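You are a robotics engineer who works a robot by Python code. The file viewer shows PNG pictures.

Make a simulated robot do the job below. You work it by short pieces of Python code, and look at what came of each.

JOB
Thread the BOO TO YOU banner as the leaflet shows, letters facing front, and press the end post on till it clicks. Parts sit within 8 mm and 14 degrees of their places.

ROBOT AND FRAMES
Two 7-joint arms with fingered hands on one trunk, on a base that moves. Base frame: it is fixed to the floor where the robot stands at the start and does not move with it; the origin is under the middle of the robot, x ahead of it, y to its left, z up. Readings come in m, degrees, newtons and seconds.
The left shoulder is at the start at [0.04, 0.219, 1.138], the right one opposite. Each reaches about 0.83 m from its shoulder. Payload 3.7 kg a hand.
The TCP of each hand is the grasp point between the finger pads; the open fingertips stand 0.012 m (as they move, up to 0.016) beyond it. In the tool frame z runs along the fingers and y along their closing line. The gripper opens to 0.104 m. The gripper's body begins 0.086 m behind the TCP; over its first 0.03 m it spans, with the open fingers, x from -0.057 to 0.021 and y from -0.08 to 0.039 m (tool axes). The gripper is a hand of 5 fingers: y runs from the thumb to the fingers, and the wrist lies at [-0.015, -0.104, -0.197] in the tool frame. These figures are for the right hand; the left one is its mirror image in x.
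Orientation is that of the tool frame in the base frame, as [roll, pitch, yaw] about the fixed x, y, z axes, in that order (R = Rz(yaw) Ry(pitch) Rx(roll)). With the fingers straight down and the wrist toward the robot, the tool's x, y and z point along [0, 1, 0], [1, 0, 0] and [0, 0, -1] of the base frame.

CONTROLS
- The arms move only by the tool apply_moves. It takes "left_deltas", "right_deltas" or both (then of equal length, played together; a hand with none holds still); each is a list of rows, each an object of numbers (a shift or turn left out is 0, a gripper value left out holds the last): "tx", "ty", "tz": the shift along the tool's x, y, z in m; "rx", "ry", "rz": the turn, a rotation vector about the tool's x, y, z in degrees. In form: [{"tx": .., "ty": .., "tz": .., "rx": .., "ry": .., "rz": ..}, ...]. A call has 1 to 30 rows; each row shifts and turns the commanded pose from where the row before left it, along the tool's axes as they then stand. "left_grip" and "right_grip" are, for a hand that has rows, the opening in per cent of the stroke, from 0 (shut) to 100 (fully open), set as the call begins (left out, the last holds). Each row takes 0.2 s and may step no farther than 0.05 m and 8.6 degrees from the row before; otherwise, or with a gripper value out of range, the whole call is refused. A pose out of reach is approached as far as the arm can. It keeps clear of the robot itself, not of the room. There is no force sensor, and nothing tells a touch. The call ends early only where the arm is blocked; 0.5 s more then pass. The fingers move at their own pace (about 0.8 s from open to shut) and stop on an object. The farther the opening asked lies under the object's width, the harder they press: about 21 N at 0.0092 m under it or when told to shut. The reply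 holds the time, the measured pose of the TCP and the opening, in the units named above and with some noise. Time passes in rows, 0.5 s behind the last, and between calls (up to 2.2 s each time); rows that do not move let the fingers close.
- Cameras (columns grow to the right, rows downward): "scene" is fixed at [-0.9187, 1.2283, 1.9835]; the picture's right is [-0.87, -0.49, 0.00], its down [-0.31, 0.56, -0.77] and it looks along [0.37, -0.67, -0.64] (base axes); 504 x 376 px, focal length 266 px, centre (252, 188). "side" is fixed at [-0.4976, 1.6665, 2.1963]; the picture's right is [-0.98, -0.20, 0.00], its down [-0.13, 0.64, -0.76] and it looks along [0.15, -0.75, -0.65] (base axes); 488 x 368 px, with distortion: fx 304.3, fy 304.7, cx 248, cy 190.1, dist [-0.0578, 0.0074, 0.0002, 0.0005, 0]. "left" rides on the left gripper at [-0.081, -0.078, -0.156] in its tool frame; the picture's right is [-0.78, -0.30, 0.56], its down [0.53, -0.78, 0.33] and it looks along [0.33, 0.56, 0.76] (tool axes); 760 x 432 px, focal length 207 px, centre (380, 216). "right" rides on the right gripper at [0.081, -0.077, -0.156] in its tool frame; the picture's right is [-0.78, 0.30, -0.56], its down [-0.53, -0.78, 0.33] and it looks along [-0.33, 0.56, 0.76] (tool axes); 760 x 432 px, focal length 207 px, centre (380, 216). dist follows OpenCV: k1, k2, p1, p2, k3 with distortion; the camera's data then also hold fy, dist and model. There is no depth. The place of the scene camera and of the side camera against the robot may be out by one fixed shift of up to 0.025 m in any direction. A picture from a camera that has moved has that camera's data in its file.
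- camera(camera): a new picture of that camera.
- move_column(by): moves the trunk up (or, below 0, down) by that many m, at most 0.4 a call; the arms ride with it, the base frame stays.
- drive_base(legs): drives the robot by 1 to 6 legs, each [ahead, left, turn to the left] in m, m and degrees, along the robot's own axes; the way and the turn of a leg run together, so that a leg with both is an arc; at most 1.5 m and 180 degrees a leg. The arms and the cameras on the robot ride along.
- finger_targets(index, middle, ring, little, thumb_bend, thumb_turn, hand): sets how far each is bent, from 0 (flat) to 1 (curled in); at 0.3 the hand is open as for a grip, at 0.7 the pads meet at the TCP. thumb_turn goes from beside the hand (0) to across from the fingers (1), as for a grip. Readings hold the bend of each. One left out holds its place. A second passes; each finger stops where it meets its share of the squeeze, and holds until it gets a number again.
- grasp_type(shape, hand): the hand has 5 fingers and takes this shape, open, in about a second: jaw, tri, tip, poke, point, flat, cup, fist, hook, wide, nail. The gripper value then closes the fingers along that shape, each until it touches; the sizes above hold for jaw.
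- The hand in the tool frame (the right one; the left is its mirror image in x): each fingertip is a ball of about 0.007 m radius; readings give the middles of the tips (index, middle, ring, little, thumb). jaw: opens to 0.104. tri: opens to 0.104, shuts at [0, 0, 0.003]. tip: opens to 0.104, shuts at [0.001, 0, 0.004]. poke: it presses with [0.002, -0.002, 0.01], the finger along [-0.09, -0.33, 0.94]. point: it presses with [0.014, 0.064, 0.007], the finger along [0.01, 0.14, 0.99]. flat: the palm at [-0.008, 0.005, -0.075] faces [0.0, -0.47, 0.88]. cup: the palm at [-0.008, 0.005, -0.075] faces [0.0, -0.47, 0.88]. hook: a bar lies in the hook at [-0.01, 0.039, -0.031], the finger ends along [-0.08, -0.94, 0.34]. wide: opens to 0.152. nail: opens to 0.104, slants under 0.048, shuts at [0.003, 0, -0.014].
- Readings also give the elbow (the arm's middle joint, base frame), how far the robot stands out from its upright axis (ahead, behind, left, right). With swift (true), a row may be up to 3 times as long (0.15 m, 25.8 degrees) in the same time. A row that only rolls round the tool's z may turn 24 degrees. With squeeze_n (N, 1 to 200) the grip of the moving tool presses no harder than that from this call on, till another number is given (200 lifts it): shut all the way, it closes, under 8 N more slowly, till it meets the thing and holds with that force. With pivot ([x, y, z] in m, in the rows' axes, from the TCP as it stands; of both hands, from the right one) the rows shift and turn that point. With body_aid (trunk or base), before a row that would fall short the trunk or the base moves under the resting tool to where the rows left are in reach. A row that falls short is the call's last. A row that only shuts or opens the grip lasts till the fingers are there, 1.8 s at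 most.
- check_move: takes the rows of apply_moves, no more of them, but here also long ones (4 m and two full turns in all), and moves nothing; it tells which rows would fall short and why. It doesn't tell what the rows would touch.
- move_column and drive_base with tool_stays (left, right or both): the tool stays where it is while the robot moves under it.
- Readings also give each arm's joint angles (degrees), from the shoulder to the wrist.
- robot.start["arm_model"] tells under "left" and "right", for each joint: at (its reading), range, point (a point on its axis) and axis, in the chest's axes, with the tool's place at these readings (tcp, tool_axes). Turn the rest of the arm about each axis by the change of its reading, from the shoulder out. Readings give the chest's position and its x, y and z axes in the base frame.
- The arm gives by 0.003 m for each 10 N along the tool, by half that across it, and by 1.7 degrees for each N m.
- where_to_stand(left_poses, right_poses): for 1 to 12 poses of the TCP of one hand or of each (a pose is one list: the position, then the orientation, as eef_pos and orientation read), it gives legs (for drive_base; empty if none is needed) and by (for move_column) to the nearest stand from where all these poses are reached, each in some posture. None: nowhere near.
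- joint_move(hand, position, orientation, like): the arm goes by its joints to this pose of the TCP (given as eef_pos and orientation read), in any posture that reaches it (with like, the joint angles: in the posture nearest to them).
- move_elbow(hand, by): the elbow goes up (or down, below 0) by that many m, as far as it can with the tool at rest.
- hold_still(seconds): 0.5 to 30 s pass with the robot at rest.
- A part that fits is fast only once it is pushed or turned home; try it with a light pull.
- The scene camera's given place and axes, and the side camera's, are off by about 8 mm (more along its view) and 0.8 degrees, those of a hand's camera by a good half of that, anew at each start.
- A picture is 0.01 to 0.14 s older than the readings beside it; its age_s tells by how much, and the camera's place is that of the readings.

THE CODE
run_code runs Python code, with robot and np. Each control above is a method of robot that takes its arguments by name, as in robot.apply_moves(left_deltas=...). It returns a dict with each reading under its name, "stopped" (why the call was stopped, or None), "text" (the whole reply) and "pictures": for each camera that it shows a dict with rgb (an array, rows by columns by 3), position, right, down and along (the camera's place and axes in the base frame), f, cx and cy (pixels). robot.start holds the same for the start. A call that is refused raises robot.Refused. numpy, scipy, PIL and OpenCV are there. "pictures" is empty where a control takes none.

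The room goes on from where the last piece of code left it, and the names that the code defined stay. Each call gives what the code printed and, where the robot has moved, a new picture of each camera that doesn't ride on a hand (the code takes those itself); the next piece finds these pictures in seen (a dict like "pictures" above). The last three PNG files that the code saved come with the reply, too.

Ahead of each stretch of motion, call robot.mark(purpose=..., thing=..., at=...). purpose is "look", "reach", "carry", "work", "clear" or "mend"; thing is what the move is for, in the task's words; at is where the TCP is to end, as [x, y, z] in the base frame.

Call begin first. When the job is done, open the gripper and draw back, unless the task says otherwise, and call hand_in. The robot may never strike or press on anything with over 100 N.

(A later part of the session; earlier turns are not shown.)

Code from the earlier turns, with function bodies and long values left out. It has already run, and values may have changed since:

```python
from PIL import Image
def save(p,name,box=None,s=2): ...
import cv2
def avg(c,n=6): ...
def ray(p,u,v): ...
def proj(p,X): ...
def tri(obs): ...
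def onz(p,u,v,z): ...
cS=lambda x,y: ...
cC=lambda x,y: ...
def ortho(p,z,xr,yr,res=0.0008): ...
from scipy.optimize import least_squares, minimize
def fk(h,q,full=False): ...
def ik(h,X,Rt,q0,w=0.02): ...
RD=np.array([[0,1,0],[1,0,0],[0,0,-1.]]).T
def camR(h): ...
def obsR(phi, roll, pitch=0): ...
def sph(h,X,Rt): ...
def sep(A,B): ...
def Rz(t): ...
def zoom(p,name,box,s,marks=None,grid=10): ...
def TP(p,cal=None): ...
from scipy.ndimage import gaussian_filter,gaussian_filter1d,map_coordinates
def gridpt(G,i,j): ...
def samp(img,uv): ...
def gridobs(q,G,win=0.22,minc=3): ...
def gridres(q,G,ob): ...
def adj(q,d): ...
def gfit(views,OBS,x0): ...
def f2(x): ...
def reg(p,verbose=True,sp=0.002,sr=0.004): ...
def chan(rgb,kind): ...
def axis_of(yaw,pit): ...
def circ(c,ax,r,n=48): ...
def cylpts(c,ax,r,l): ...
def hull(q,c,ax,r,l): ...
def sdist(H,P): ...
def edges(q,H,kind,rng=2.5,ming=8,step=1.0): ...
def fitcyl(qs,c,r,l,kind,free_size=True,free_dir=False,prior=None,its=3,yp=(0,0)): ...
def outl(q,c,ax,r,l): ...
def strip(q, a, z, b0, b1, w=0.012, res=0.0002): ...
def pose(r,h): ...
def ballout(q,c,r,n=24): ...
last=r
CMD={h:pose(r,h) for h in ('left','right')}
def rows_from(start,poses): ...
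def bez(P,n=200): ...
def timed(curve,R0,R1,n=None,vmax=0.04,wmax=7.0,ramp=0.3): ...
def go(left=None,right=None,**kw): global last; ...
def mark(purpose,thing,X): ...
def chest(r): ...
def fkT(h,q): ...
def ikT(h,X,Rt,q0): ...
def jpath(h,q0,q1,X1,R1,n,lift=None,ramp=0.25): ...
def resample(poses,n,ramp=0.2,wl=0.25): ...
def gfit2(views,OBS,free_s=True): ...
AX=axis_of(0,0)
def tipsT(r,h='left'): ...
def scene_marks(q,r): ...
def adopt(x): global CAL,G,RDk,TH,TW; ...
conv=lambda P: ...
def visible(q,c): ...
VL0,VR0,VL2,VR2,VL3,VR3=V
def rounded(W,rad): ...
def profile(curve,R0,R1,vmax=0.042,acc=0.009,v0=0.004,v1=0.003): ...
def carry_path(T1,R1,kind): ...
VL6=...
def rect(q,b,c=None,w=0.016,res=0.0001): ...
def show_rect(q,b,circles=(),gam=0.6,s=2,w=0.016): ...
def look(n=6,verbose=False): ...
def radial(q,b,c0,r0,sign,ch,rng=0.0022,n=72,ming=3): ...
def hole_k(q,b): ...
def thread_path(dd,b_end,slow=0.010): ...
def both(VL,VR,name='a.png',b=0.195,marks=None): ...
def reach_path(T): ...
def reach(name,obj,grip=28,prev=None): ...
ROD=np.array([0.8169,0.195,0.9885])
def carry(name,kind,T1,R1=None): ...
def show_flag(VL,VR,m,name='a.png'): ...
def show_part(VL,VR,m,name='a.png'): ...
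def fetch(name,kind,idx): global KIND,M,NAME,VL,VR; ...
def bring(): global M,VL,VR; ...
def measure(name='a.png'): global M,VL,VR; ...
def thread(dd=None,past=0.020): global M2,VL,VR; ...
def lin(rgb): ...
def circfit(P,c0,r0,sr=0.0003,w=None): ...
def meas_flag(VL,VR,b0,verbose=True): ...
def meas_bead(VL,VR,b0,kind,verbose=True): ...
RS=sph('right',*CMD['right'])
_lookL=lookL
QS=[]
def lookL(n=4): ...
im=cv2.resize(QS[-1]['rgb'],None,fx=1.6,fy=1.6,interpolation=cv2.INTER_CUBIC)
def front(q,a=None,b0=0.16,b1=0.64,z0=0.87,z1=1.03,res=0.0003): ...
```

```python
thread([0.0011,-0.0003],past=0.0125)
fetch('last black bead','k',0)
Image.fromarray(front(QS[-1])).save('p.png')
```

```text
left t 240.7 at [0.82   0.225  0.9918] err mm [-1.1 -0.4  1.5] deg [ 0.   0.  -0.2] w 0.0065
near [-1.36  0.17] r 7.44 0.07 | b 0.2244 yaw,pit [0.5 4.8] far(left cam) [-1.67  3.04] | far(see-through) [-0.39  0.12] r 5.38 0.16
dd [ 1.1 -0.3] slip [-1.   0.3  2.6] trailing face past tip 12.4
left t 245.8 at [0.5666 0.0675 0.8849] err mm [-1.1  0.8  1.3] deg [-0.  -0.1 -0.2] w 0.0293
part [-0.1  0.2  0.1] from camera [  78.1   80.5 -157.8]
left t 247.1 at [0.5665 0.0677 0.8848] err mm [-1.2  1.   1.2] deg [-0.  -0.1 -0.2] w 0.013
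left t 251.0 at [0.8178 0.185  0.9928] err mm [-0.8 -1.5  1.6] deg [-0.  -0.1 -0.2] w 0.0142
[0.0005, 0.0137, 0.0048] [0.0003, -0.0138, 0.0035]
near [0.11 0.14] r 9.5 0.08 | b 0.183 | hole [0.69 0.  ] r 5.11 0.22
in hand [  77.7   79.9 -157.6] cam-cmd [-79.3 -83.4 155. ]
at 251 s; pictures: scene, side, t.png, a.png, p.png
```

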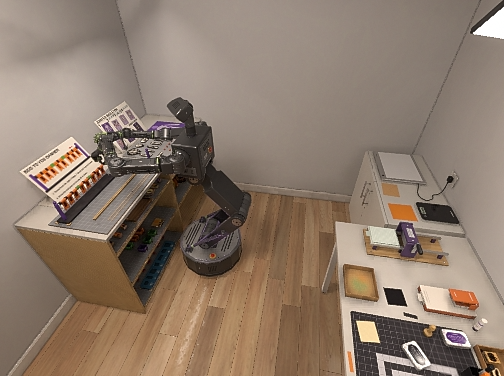

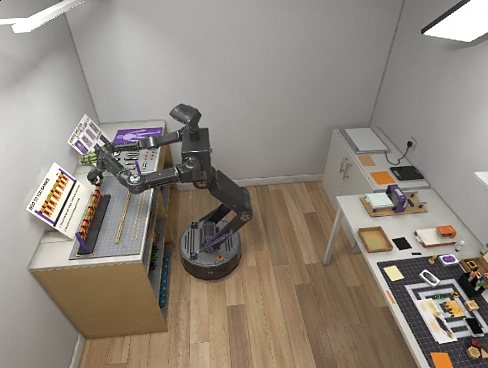

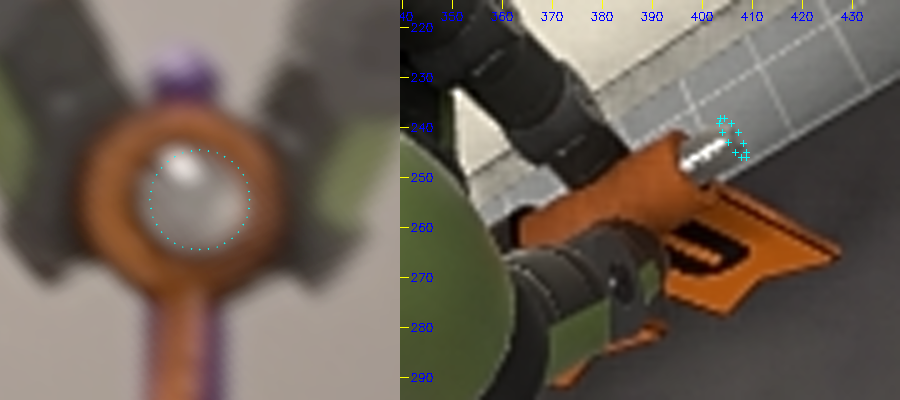

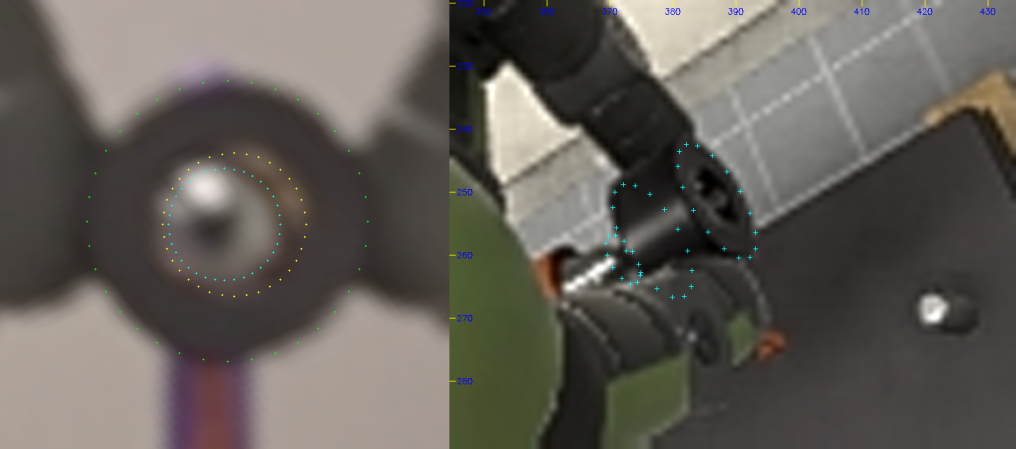

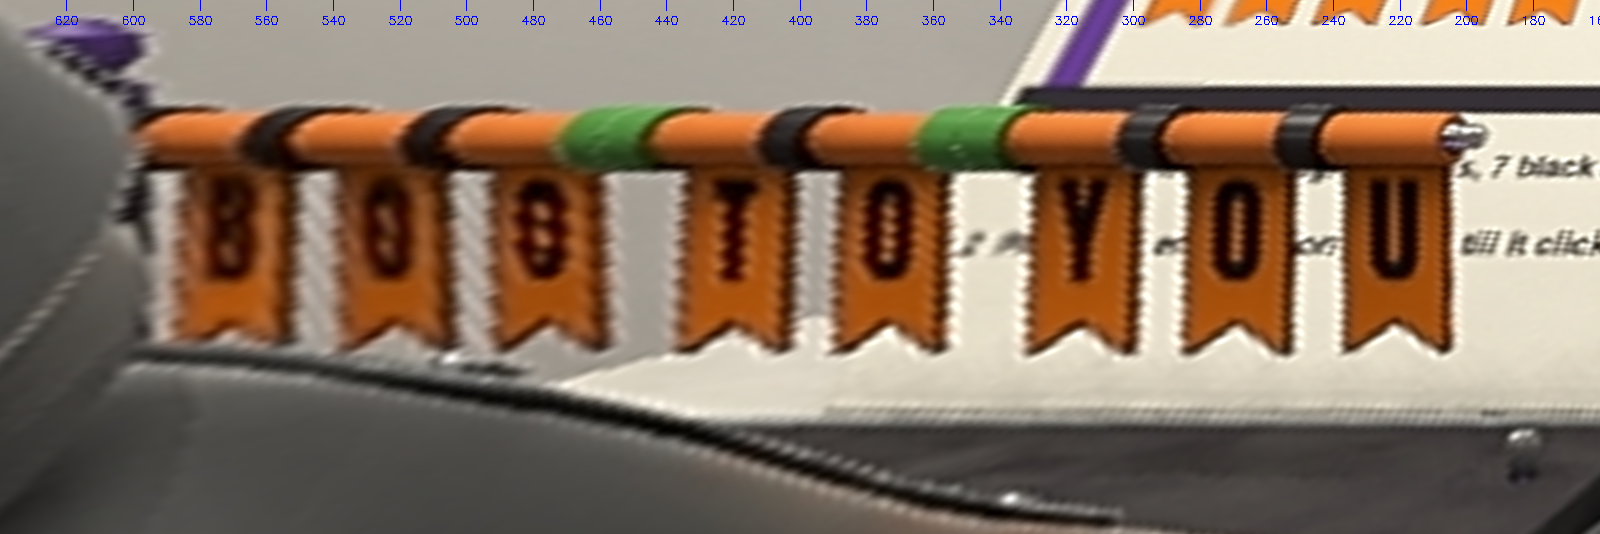

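```python
gap=ROD[1]-(M['c'][1]+0.006);X0=CMD['left'][0];D=gap+0.012+0.0050
s=np.r_[np.arange(0.001,D-0.001,0.003),D];pl=[(X0+[-0.0005,u,-0.0003],RD) for u in s]
mark('work','thread the last black bead on the rod',pl[-1][0])
r=go(pl);VL,VR=look();M2=meas_bead(VL,VR,VL['position'][1]+0.080,'k')
print('slip',(((M2['c']-VL['position'])-(M['c']-M['cam']))*1e3).round(1),'cam-cmd',((VL['position']-CMD['left'][0])*1e3).round(1),r['left_fingertips'])
both(VL,VR,marks=outl(VL,M2['c'],AX,0.0092,0.012))
S2=avg('side',6);C2=avg('scene',6);save(C2,'c.png',(45,150,125,230),12);save(S2,'s.png',(60,175,130,265),11)
```

```text
left t 252.8 at [0.816  0.2095 0.9915] err mm [-2.1  0.   0.6] deg [-0.1 -0.1 -0.2] w 0.0142
near [-0.38 -0.42] r 9.39 0.12 | b 0.2066 | hole [-0.83 -0.23] r 4.52 0.09
slip [0.  0.2 0.1] cam-cmd [-79.3 -83.  154.7] [[0.0005, 0.0137, 0.0048], [0.0077, -0.0017, -0.0579], [0.0249, -0.0047, -0.0657], [0.0364, -0.0064, -0.0702], [0.0003, -0.0138, 0.0035]]
at 253 s; pictures: scene, side, a.png, c.png, s.png
```

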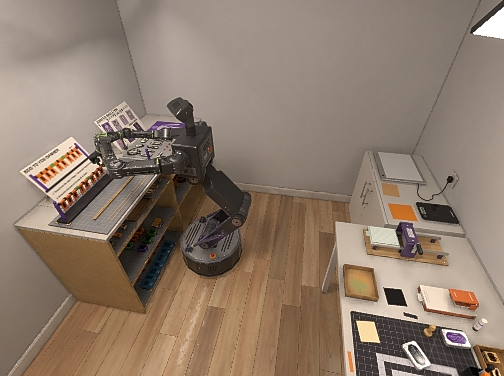

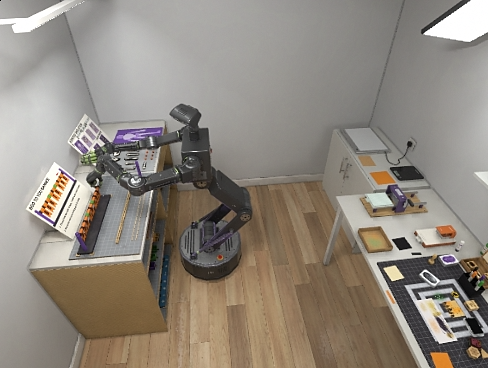

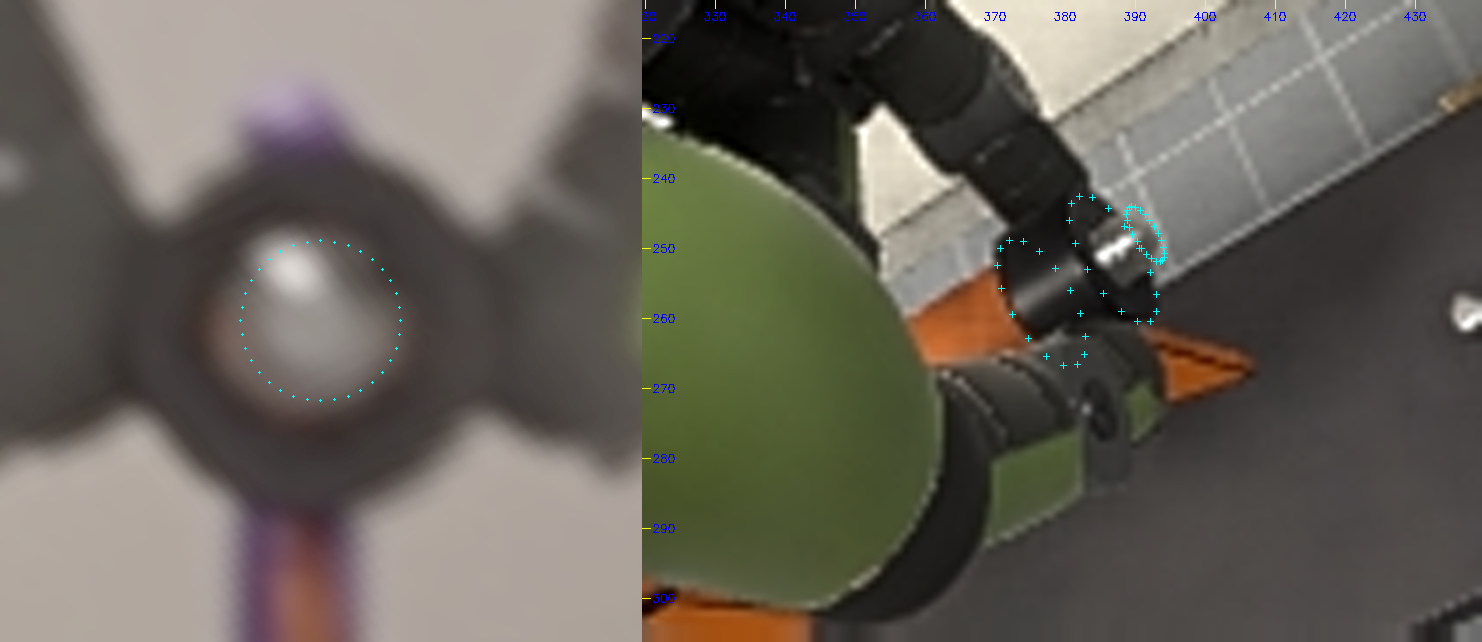

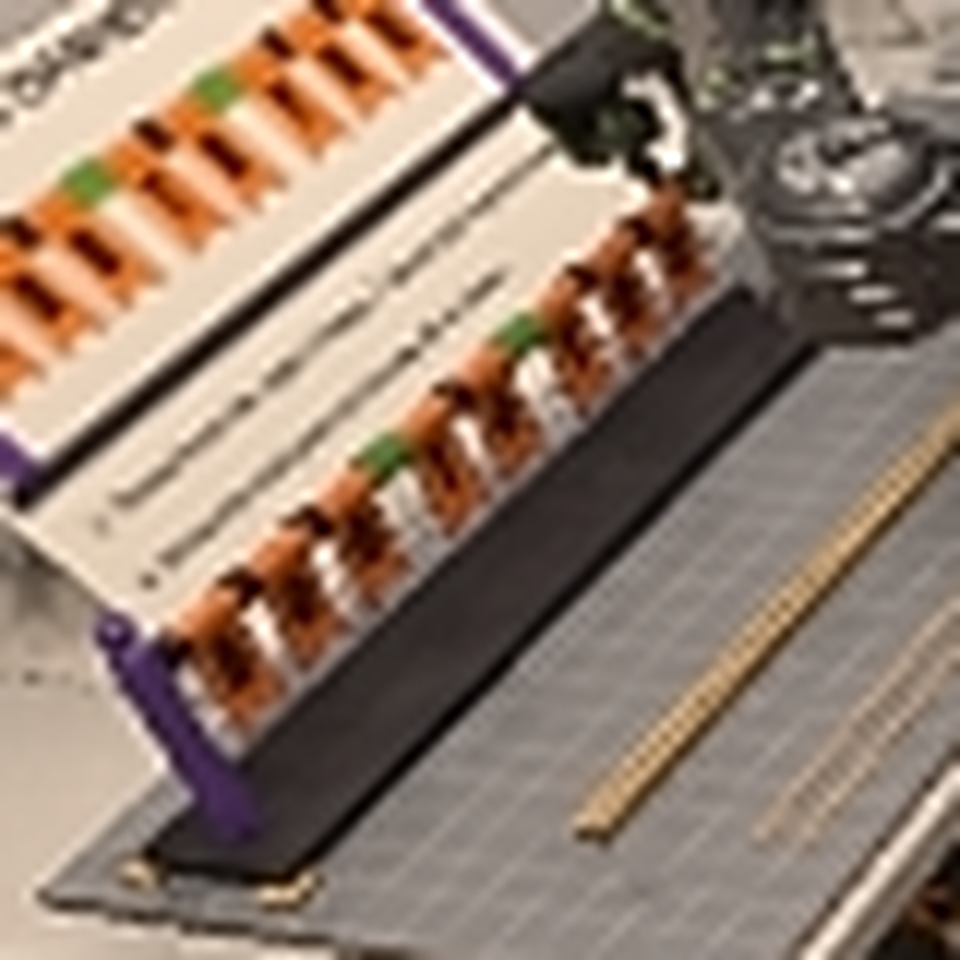

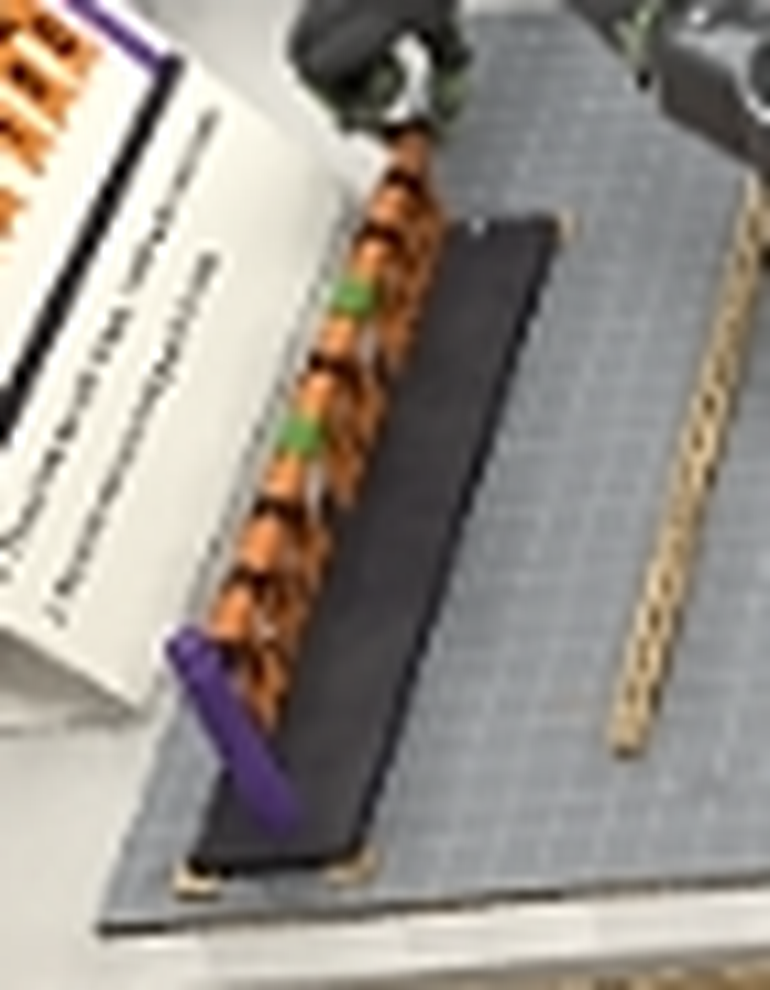

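```python
print(len(QS),[q['position'].round(3) for q in QS])
ZA=np.array([0,0,1.]);PP=np.array([0.6098,-0.025])
def side_view(q,c,w=0.02,z0=0.86,z1=1.03,res=0.0002):
    d=np.r_[c[:2]-q['position'][:2],0];d/=np.linalg.norm(d);n=np.array([d[1],-d[0],0])
    T_,Z=np.meshgrid(np.arange(-w,w,res),np.arange(z1,z0,-res));X=np.r_[c[:2],0]+T_.ravel()[:,None]*n+Z.ravel()[:,None]*ZA
    uv=proj(q,X).astype(np.float32);im=cv2.remap(q['rgb'],uv[:,0].reshape(T_.shape),uv[:,1].reshape(T_.shape),cv2.INTER_CUBIC)
    im=(255*(im/255.)**0.75).astype(np.uint8);im[::8,int(round(w/res))]=(0,255,255)
    for z in np.arange(np.ceil(z0*100)/100,z1,0.01):
        y=int((z1-z)/res);cv2.line(im,(0,y),(8,y),(0,0,255),1);cv2.putText(im,str(int(round(z*1000))),(10,y+4),0,0.35,(0,0,255),1)
    print('n',n.round(3),'elev',round(np.degrees(np.arctan2(q['position'][2]-(z0+z1)/2,np.linalg.norm(c[:2]-q['position'][:2])))))
    return im
Image.fromarray(np.hstack([side_view(q,PP) for q in (VL0,VR0,VL2,QS[0],QS[1],QS[3])]+[side_view(VL3,np.array([0.817,0.6145]))])).save('a.png')
PEG=np.array([0.8160,0.1827])
Image.fromarray(np.hstack([side_view(q,PEG,w=0.008,z0=0.875,z1=0.915,res=0.00007) for q in (VL3,VL2,VR2,QS[1],QS[2],QS[3],VL6)])).save('b.png')
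```

```text
4 [array([ 0.578, -0.024,  1.091]), array([0.488, 0.031, 1.037]), array([0.578, 0.187, 1.093]), array([ 0.488, -0.016,  1.038])]
n [-0.48  -0.877  0.   ] elev 39
n [-0.128 -0.992  0.   ] elev 53
n [-0.826 -0.564  0.   ] elev 37
n [-0.023 -1.     0.   ] elev 78
n [-0.42  -0.908  0.   ] elev 34
n [-0.071 -0.997  0.   ] elev 37
n [ 0.663 -0.749  0.   ] elev 17
n [-0.373 -0.928  0.   ] elev 27
n [-0.293 -0.956  0.   ] elev 38
n [-0.063 -0.998  0.   ] elev 52
n [ 0.42  -0.908  0.   ] elev 21
n [-0.016 -1.     0.   ] elev 40
n [ 0.519 -0.855  0.   ] elev 20
n [ 0.748 -0.664  0.   ] elev 66
at 253 s; pictures: a.png, b.png
```

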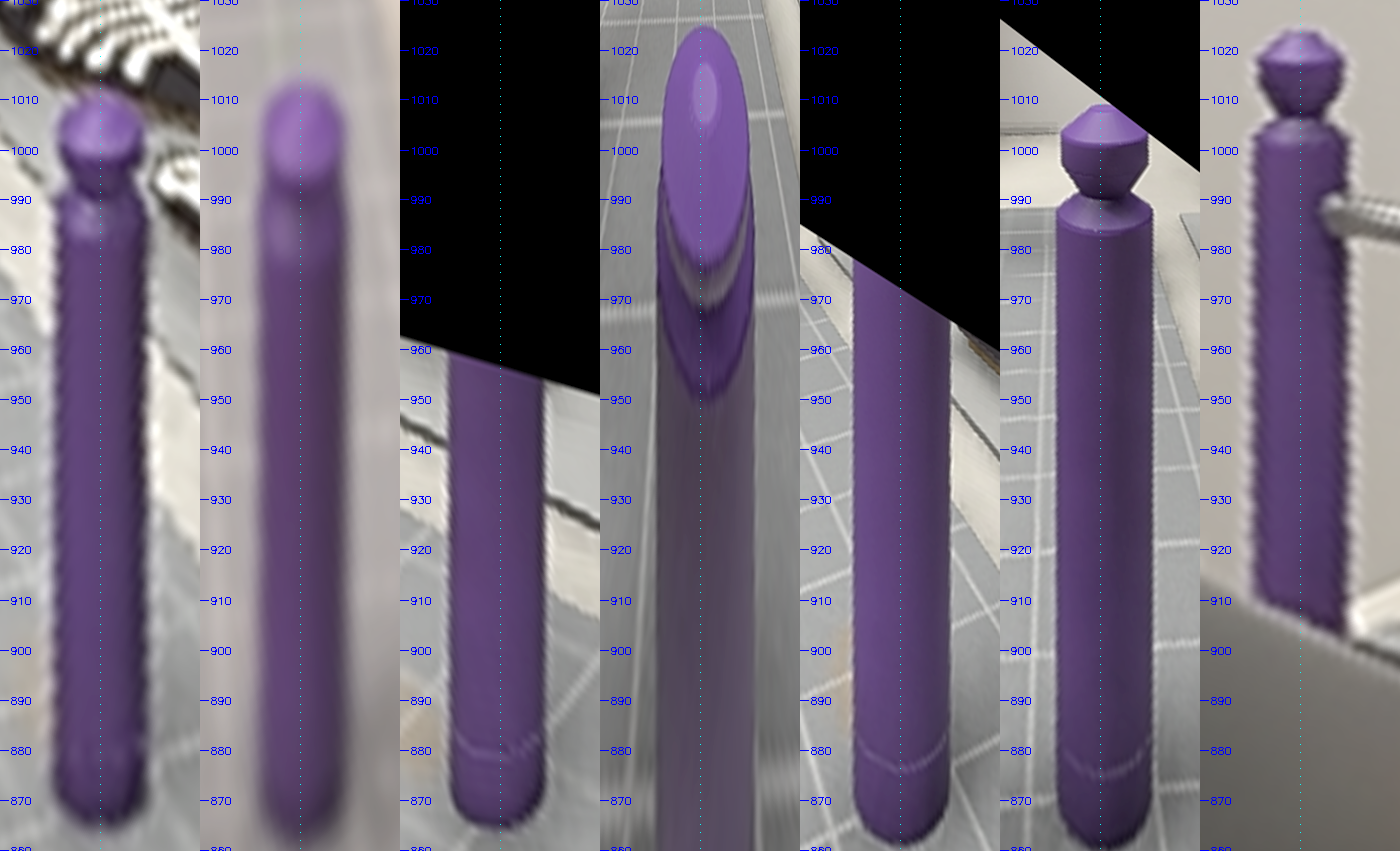

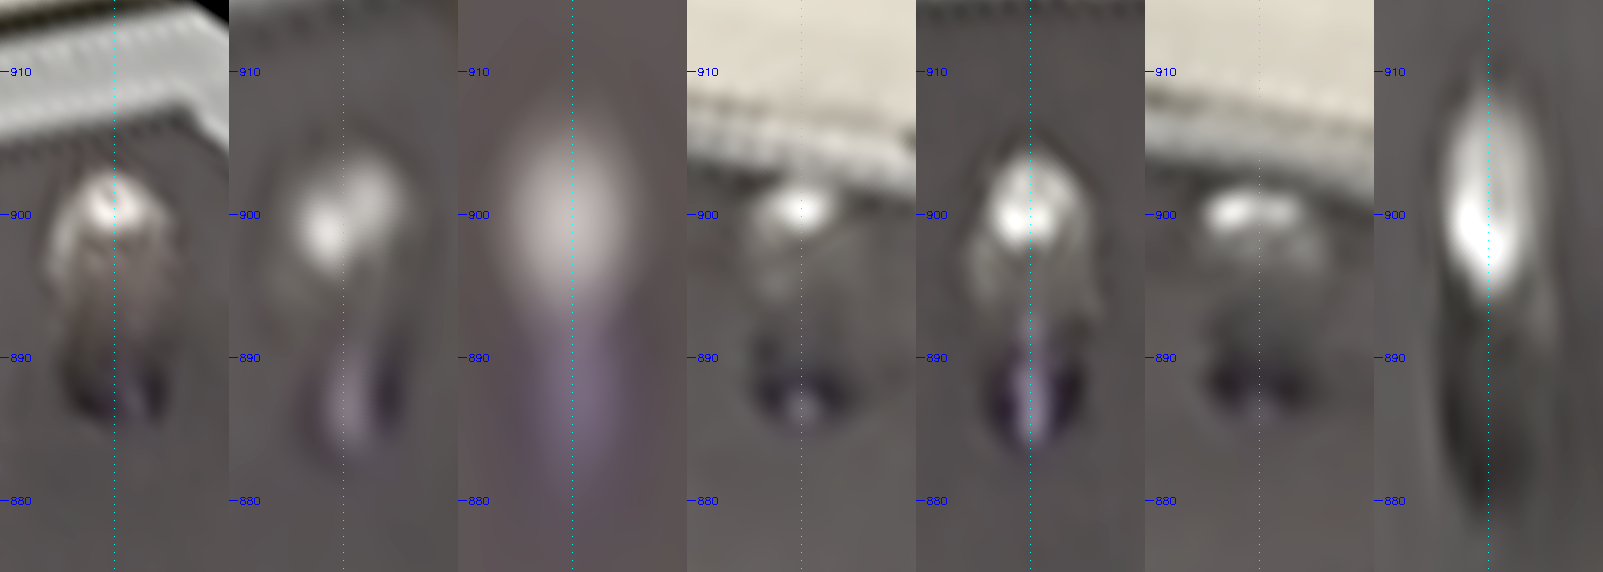

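```python
PP=np.array([0.6111,-0.026]);PEG=np.array([0.8164,0.1826])
cp,cR=chest(last);qr=np.array(last['right_joint angles']);ptsR=fkT('right',qr)[2]
armR=np.vstack([np.linspace(ptsR[1],ptsR[3],12),np.linspace(ptsR[3],ptsR[5],12)]);RALL=(np.vstack([RS[0],armR]),np.r_[RS[1],np.full(24,0.052)])
print(ptsR[3],ptsR[5])
def post_plans(yaw):
    Rp=Rz(np.radians(yaw))@RD;T=np.r_[PP,0.979]+Rz(np.radians(yaw))@[0.0015,0.0012,0]+[0,0.0014,0.003]
    X0=CMD['left'][0]
    p1=[CMD['left']]+profile(rounded([X0,[X0[0],X0[1],1.035],[0.73,0.15,1.04],[T[0],T[1],1.045],T],[0.016,0.05,0.03]),RD,Rp,v0=0.006,vmax=0.036)
    # keep the hand unturned until the fingers are clear of the rod
    n=len(p1);u=np.clip((np.arange(n)-3)/(n-6),0,1);u=u*u*(3-2*u)*0.5+u*0.5
    p1=[(p[0],Rz(np.radians(yaw*k))@RD) for p,k in zip(p1,u)]
    T1=np.array([PEG[0]+0.0018,0.178+0.003,T[2]+0.038])
    p2=profile(rounded([T,T+[0,0,0.04],[0.70,0.125,T1[2]+0.002],[0.765,0.172,T1[2]],[T1[0],0.174,T1[2]],T1],[0.018,0.05,0.04,0.008]),Rp,RD,vmax=0.03,acc=0.006,v0=0.003,v1=0.002)
    n=len(p2);u=np.clip((np.arange(n)-2)/(n-7),0,1);u=u*u*(3-2*u)*0.5+u*0.5
    p2=[(p[0],Rz(np.radians(yaw*(1-k)))@RD) for p,k in zip(p2,u)]
    return T,Rp,p1,p2
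for yaw in (0,-25,-40,-50):
    T,Rp,p1,p2=post_plans(yaw)
    print(yaw,len(p1),len(p2),[round(min(sep(sph('left',*p),RALL) for p in P_),3) for P_ in (p1,p2)],max(np.linalg.norm([w['rx'],w['ry'],w['rz']]) for w in rows_from(CMD['left'],p1)))
T,Rp,p1,p2=post_plans(-40)
print(np.array([np.r_[p[0],sep(sph('left',*p),RALL)] for p in p1+p2]).round(3))
print(robot.check_move(left_deltas=rows_from(CMD['left'],p1+p2[::2]))['text'][:300])
```

```text
[ 0.5145 -0.1817  1.0456] [ 0.8    -0.1157  1.0626]
0 17 17 [np.float64(0.028), np.float64(0.03)] 0.0
-25 17 17 [np.float64(0.041), np.float64(0.041)] 2.836213
-40 17 17 [np.float64(0.034), np.float64(0.034)] 4.537941
-50 17 17 [np.float64(0.03), np.float64(0.029)] 5.672427
[[ 0.818  0.209  0.991  0.057]
 [ 0.818  0.209  0.997  0.058]
 [ 0.818  0.209  1.011  0.063]
 [ 0.814  0.207  1.032  0.074]
 [ 0.789  0.19   1.037  0.066]
 [ 0.762  0.171  1.038  0.064]
 [ 0.736  0.149  1.04   0.063]
 [ 0.713  0.124  1.041  0.058]
 [ 0.694  0.096  1.042  0.056]
 [ 0.675  0.068  1.042  0.062]
 [ 0.656  0.04   1.043  0.076]
 [ 0.638  0.012  1.044  0.069]
 [ 0.619 -0.015  1.04   0.045]
 [ 0.613 -0.025  1.016  0.034]
 [ 0.613 -0.025  0.996  0.035]
 [ 0.613 -0.025  0.985  0.036]
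 [ 0.613 -0.025  0.982  0.036]
 [ 0.613 -0.025  0.985  0.036]
 [ 0.613 -0.025  0.994  0.036]
 [ 0.613 -0.024  1.008  0.034]
 [ 0.62  -0.013  1.022  0.044]
 [ 0.633  0.009  1.022  0.064]
 [ 0.647  0.034  1.022  0.086]
 [ 0.661  0.059  1.022  0.075]
 [ 0.676  0.084  1.022  0.069]
 [ 0.692  0.108  1.022  0.066]
 [ 0.711  0.13   1.022  0.066]
 [ 0.732  0.148  1.021  0.066]
 [ 0.757  0.163  1.02   0.064]
 [ 0.78   0.172  1.02   0.057]
 [ 0.799  0.173  1.02   0.049]
 [ 0.813  0.174  1.02   0.044]
 [ 0.818  0.179  1.02   0.047]
 [ 0.818  0.181  1.02   0.049]]
every row is in reach
left fingertips at the last pose, as now bent (base frame): [[0.728, 0.44, 1.018], [0.71, 0.442, 1.08], [0.702, 0.458, 1.088], [0.697, 0.468, 1.092], [0.701, 0.431, 1.019]]
at 253 s; pictures: scene, side
```

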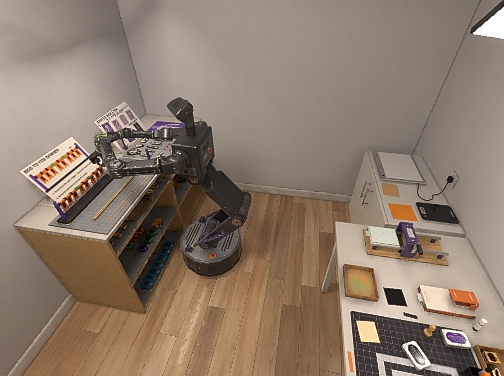

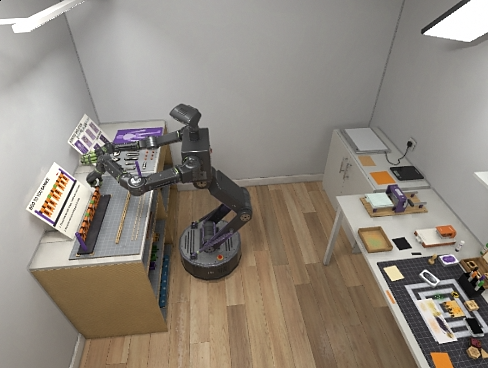

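```python
T,Rp,p1,p2=post_plans(-25)
ck=robot.check_move(left_deltas=rows_from(CMD['left'],p1))['text'];assert ck.startswith('every'),ck
mark('reach','end post',T)
r=go(p1,left_grip=33)
q=lookL(6);Rn=Rz(np.radians(-25)).T
print('post from camera (hand axes)',(Rn@(np.r_[PP,0.979]-q['position'])*1e3).round(1),q['d'][:3]*1e3,r['left_fingertips'])
def post_marks(q,top,bot):
    ax=(top-bot)/np.linalg.norm(top-bot);return np.vstack([proj(q,circ(bot,ax,0.0097,24)),proj(q,circ(top,ax,0.0097,24))])
zoom(q,'a.png',(330,200,470,320),8,post_marks(q,np.r_[PP,0.9877],np.r_[PP,0.8712]));save(q,'l.png',s=1.6)
```

```text
left t 258.1 at [ 0.6117 -0.024   0.9844] err mm [-1.3  0.2  2.4] deg [ 0.1 -0.2 -0. ] w 0.0333
post from camera (hand axes) [  78.2   81.6 -158.1] [ 0.089  -0.3901  0.5799] [[-0.0004, 0.0239, 0.004], [0.0083, -0.0044, -0.0478], [0.0248, -0.0065, -0.0551], [0.0363, -0.0084, -0.0624], [0.0006, -0.0255, 0.003]]
at 258 s; pictures: scene, side, a.png, l.png
```

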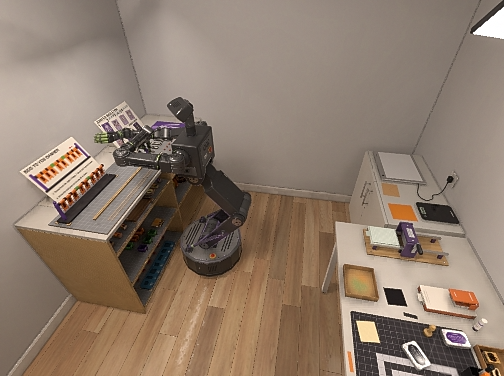

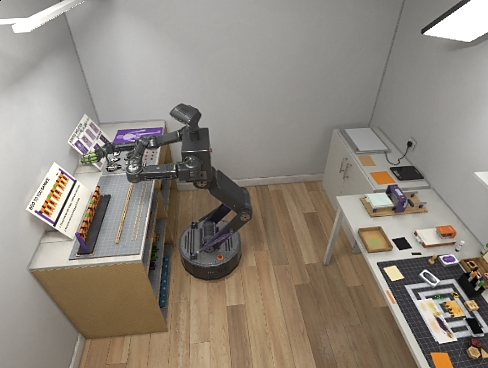

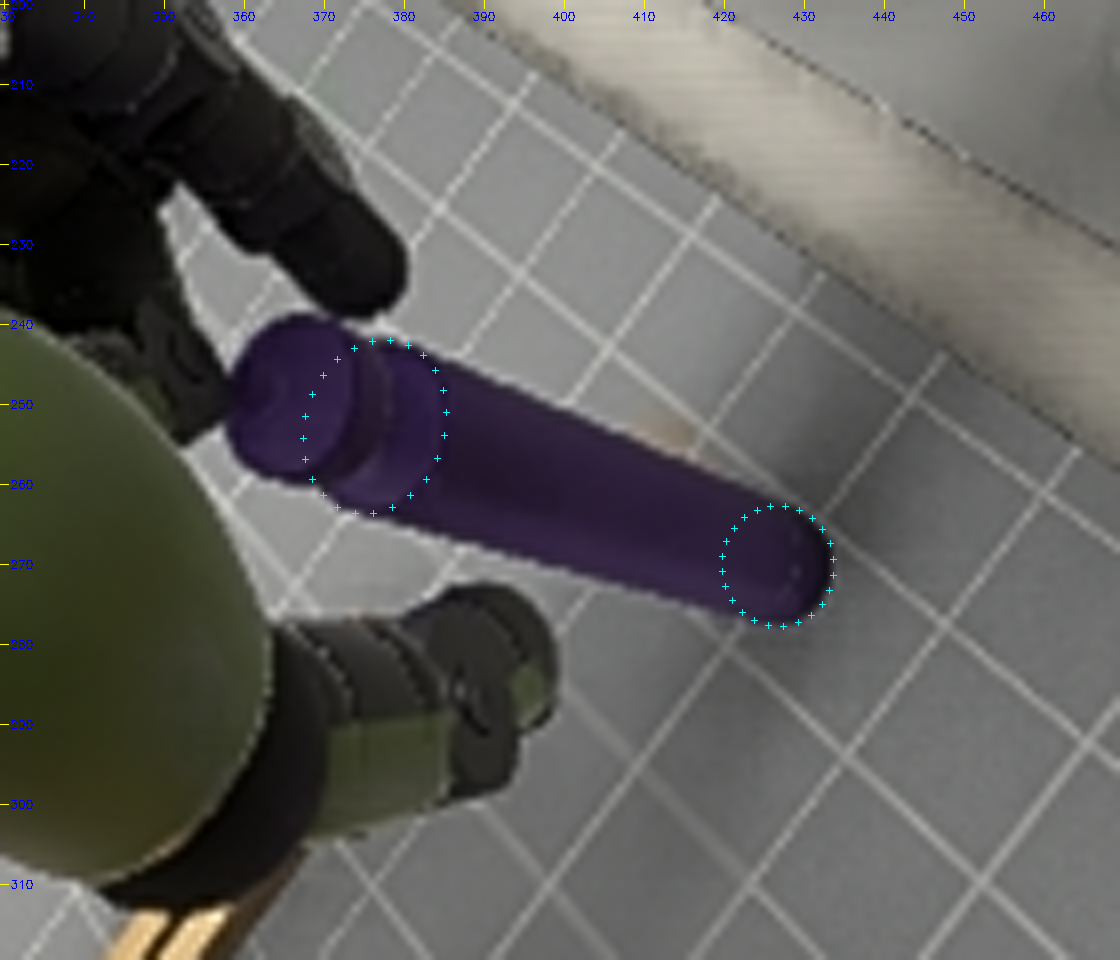

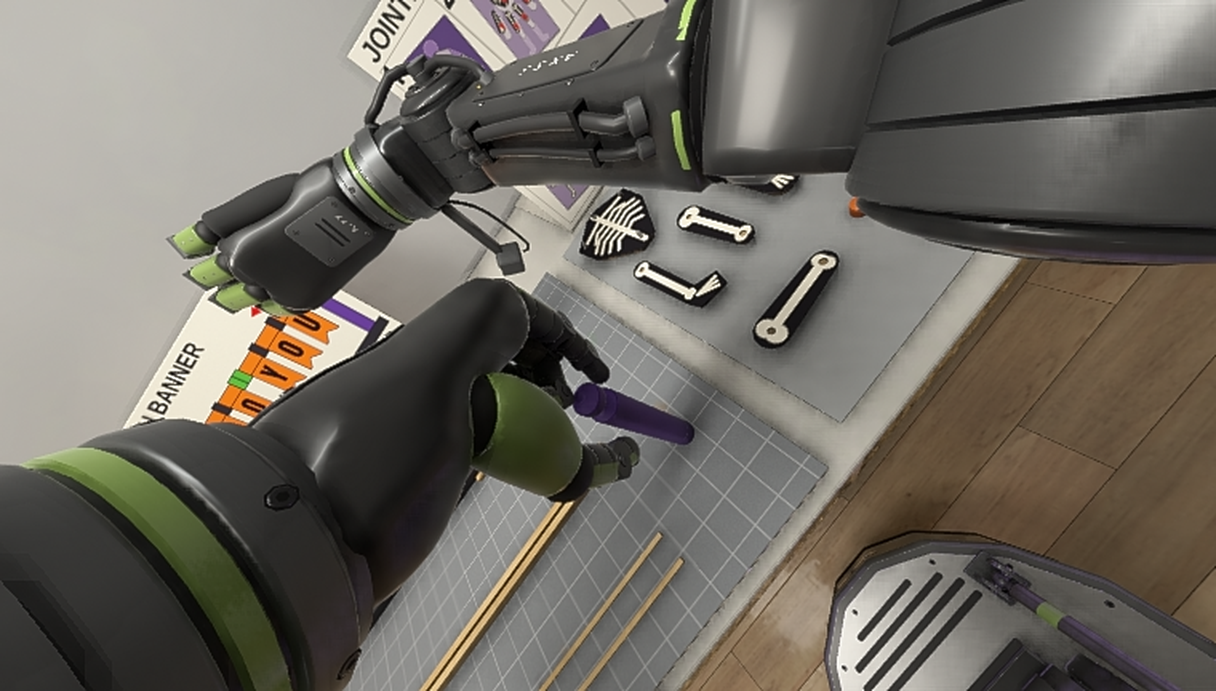

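```python
r=go([CMD['left']],left_grip=0,squeeze_n=15);print(r['left_fingertips'])
q=lookL(6);QP=q
zoom(q,'a.png',(330,200,470,320),8,post_marks(q,np.r_[PP,0.9877],np.r_[PP,0.8712]))
```

```text
left t 259.2 at [ 0.6115 -0.0234  0.9842] err mm [-1.4  0.7  2.2] deg [ 0.1 -0.2 -0. ] w 0.0145
[[0.0, 0.0134, 0.0041], [0.0095, -0.0043, -0.0496], [0.0244, -0.0067, -0.0584], [0.0361, -0.008, -0.0637], [-0.0002, -0.0152, 0.0035]]
at 259 s; pictures: scene, side, a.png
```

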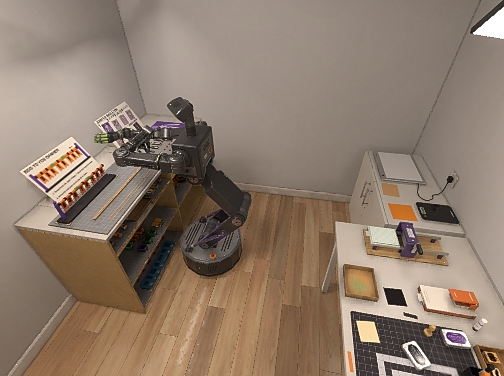

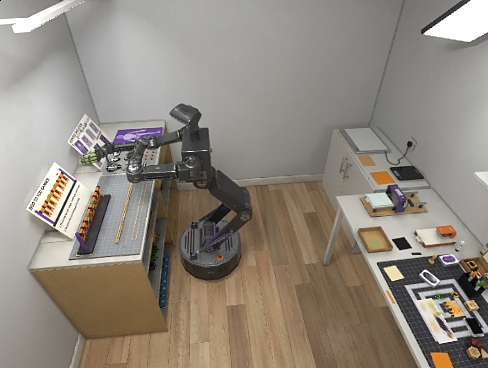

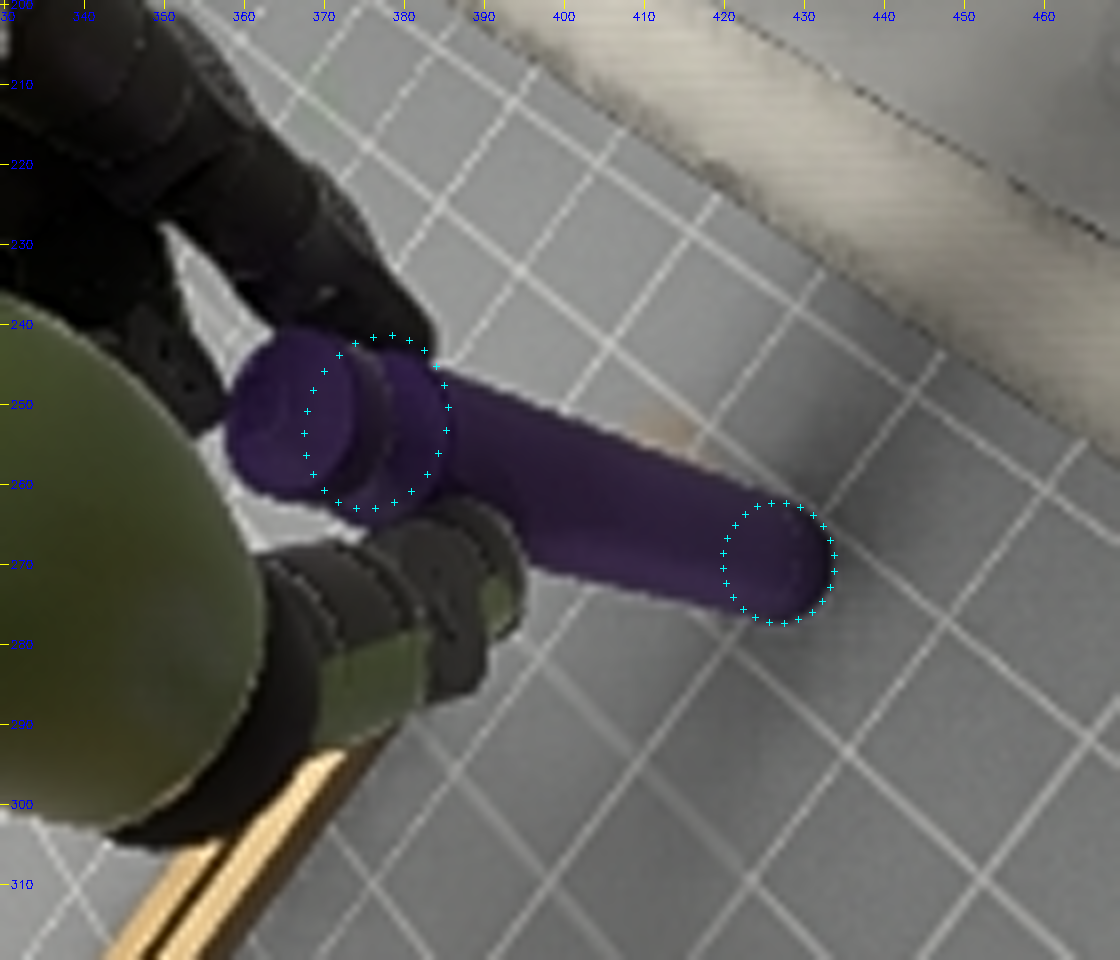

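```python
ck=robot.check_move(left_deltas=rows_from(CMD['left'],p2))['text'];assert ck.startswith('every'),ck
mark('carry','end post',p2[-1][0])
r=go(p2);print(r['left_fingertips'])
VL,VR=look(8)
LEN=0.9877-0.8712
def fit_post(VL,VR,top,bot,zb=None):
    x=np.r_[top,(bot-top)[:2]/LEN];x0=x.copy()
    def cyl(x):
        d=np.r_[x[3],x[4],-np.sqrt(1-x[3]**2-x[4]**2)];return x[:3]+d*LEN/2,-d
    for it in range(4):
        c,ax=cyl(x);E=edges(VL,hull(VL,c,ax,0.0097,LEN),'p',rng=4 if it==0 else 1.5,ming=5)
        E=E[E[:,0]>398]
        # right camera: centre line of the shaft at several heights
        obs=[]
        for z in np.arange(0.945,x[2]-0.02,0.004):
            pc=c+ax*(z-c[2])/ax[2];t=np.arange(-0.016,0.016,0.0001);P=np.stack([pc[0]+t,np.full_like(t,pc[1]),np.full_like(t,z)],1);uv=proj(VR,P)
            if uv.min()<2: continue
            g=lin(VR['rgb'])[...,1];pr=map_coordinates(g,[uv[:,1],uv[:,0]],order=1);gd=gaussian_filter1d(pr,4,order=1)
            k0=np.argmin(gd[:130]);k1=190+np.argmax(gd[190:]);obs.append((P[(k0+k1)//2],(k1-k0)*0.1))
        def f(x):
            c,ax=cyl(x);rr=[]
            for P,w in obs:
                pc=c+ax*(P[2]-c[2])/ax[2];k=(pc[1]-VR['position'][1])/(P[1]-VR['position'][1]);rr.append((VR['position'][0]+(P[0]-VR['position'][0])*k-pc[0])/0.0006)
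            return np.r_[sdist(hull(VL,c,ax,0.0097,LEN),E)/0.3,rr,(x[2]-x0[2])/0.0002,(x[:2]-x0[:2])/0.001]
        x=least_squares(f,x,loss='soft_l1',x_scale=[.001]*3+[.01]*2).x
    c,ax=cyl(x);top,bot=c+ax*LEN/2,c-ax*LEN/2
    print('top',top.round(4),'bottom',bot.round(4),'bottom-peg',((bot[:2]-PEG)*1e3).round(2),'tilt',np.degrees(x[3:]).round(2),'R a/width',[(round((P[0]-PEG[0])*1e3,1),round(w,1)) for P,w in obs[::3]])
    return top,bot
dz=VL['position'][2]-QP['position'][2]
top0=np.r_[VL['position'][:2]+[0.0765,0.0816],0.9877+dz];top,bot=fit_post(VL,VR,top0,top0-[0,0,LEN])
def peg_marks(q): return np.vstack([proj(q,circ(np.r_[PEG,0.887],ZA,0.0039,12)),proj(q,[np.r_[PEG,0.902]])])
zoom(VL,'a.png',(345,215,460,305),9,np.vstack([post_marks(VL,top,bot),peg_marks(VL)]));zoom(VR,'b.png',(220,0,380,130),7,post_marks(VR,top,bot))
```

```text
left t 263.7 at [0.8154 0.1808 1.0223] err mm [-2.8 -0.2  2.3] deg [ 0.2 -0.3 -0.2] w 0.0136
[[-0.003, 0.0142, 0.0047], [0.0076, -0.0033, -0.0581], [0.0249, -0.0048, -0.0662], [0.0371, -0.0055, -0.0716], [-0.0029, -0.0147, 0.0028]]
code68:10: RuntimeWarning: invalid value encountered in sqrt
  d=np.r_[x[3],x[4],-np.sqrt(1-x[3]**2-x[4]**2)];return x[:3]+d*LEN/2,-d
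Traceback (most recent call last):
  File "code68", line 31, in <module>
    top0=np.r_[VL['position'][:2]+[0.0765,0.0816],0.9877+dz];top,bot=fit_post(VL,VR,top0,top0-[0,0,LEN])
                                                                     ~~~~~~~~^^^^^^^^^^^^^^^^^^^^^^^^^^^
  File "code68", line 26, in fit_post
    x=least_squares(f,x,loss='soft_l1',x_scale=[.001]*3+[.01]*2).x
      ~~~~~~~~~~~~~^^^^^^^^^^^^^^^^^^^^^^^^^^^^^^^^^^^^^^^^^^^^^
  File "code68", line 25, in f
    return np.r_[sdist(hull(VL,c,ax,0.0097,LEN),E)/0.3,rr,(x[2]-x0[2])/0.0002,(x[:2]-x0[:2])/0.001]
                 ~~~~~^^^^^^^^^^^^^^^^^^^^^^^^^^^^
  File "code13", line 18, in sdist
    return ((P[:,None]-H[ok][None])*N[None]).sum(2).max(1)
           ~~~~~~~~~~~~~~~~~~~~~~~~~~~~~~~~~~~~~~~~~~~~^^^
ValueError: zero-size array to reduction operation maximum which has no identity
at 264 s; pictures: scene, side
```

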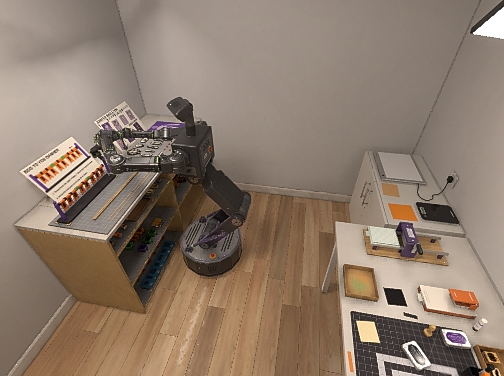

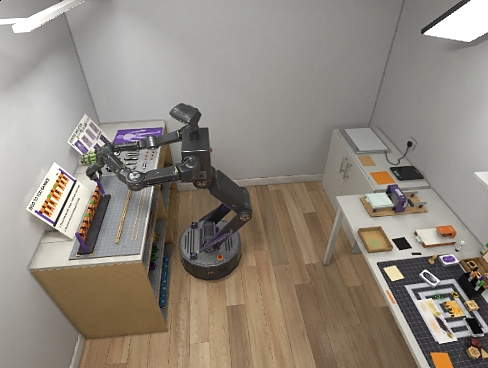

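```python
def peg_marks(q): return np.vstack([proj(q,circ(np.r_[PEG,0.887],ZA,0.0039,12)),proj(q,[np.r_[PEG,0.902]])])
print(top0,VL['position']-CMD['left'][0])
zoom(VL,'a.png',(345,215,460,305),9,np.vstack([post_marks(VL,top0,top0-[0,0,LEN]),peg_marks(VL)]));zoom(VR,'b.png',(220,0,380,130),7,post_marks(VR,top0,top0-[0,0,LEN]))
```

```text
[0.8146 0.1794 1.0264] [-0.0801 -0.0832  0.1557]
at 264 s; pictures: a.png, b.png
```

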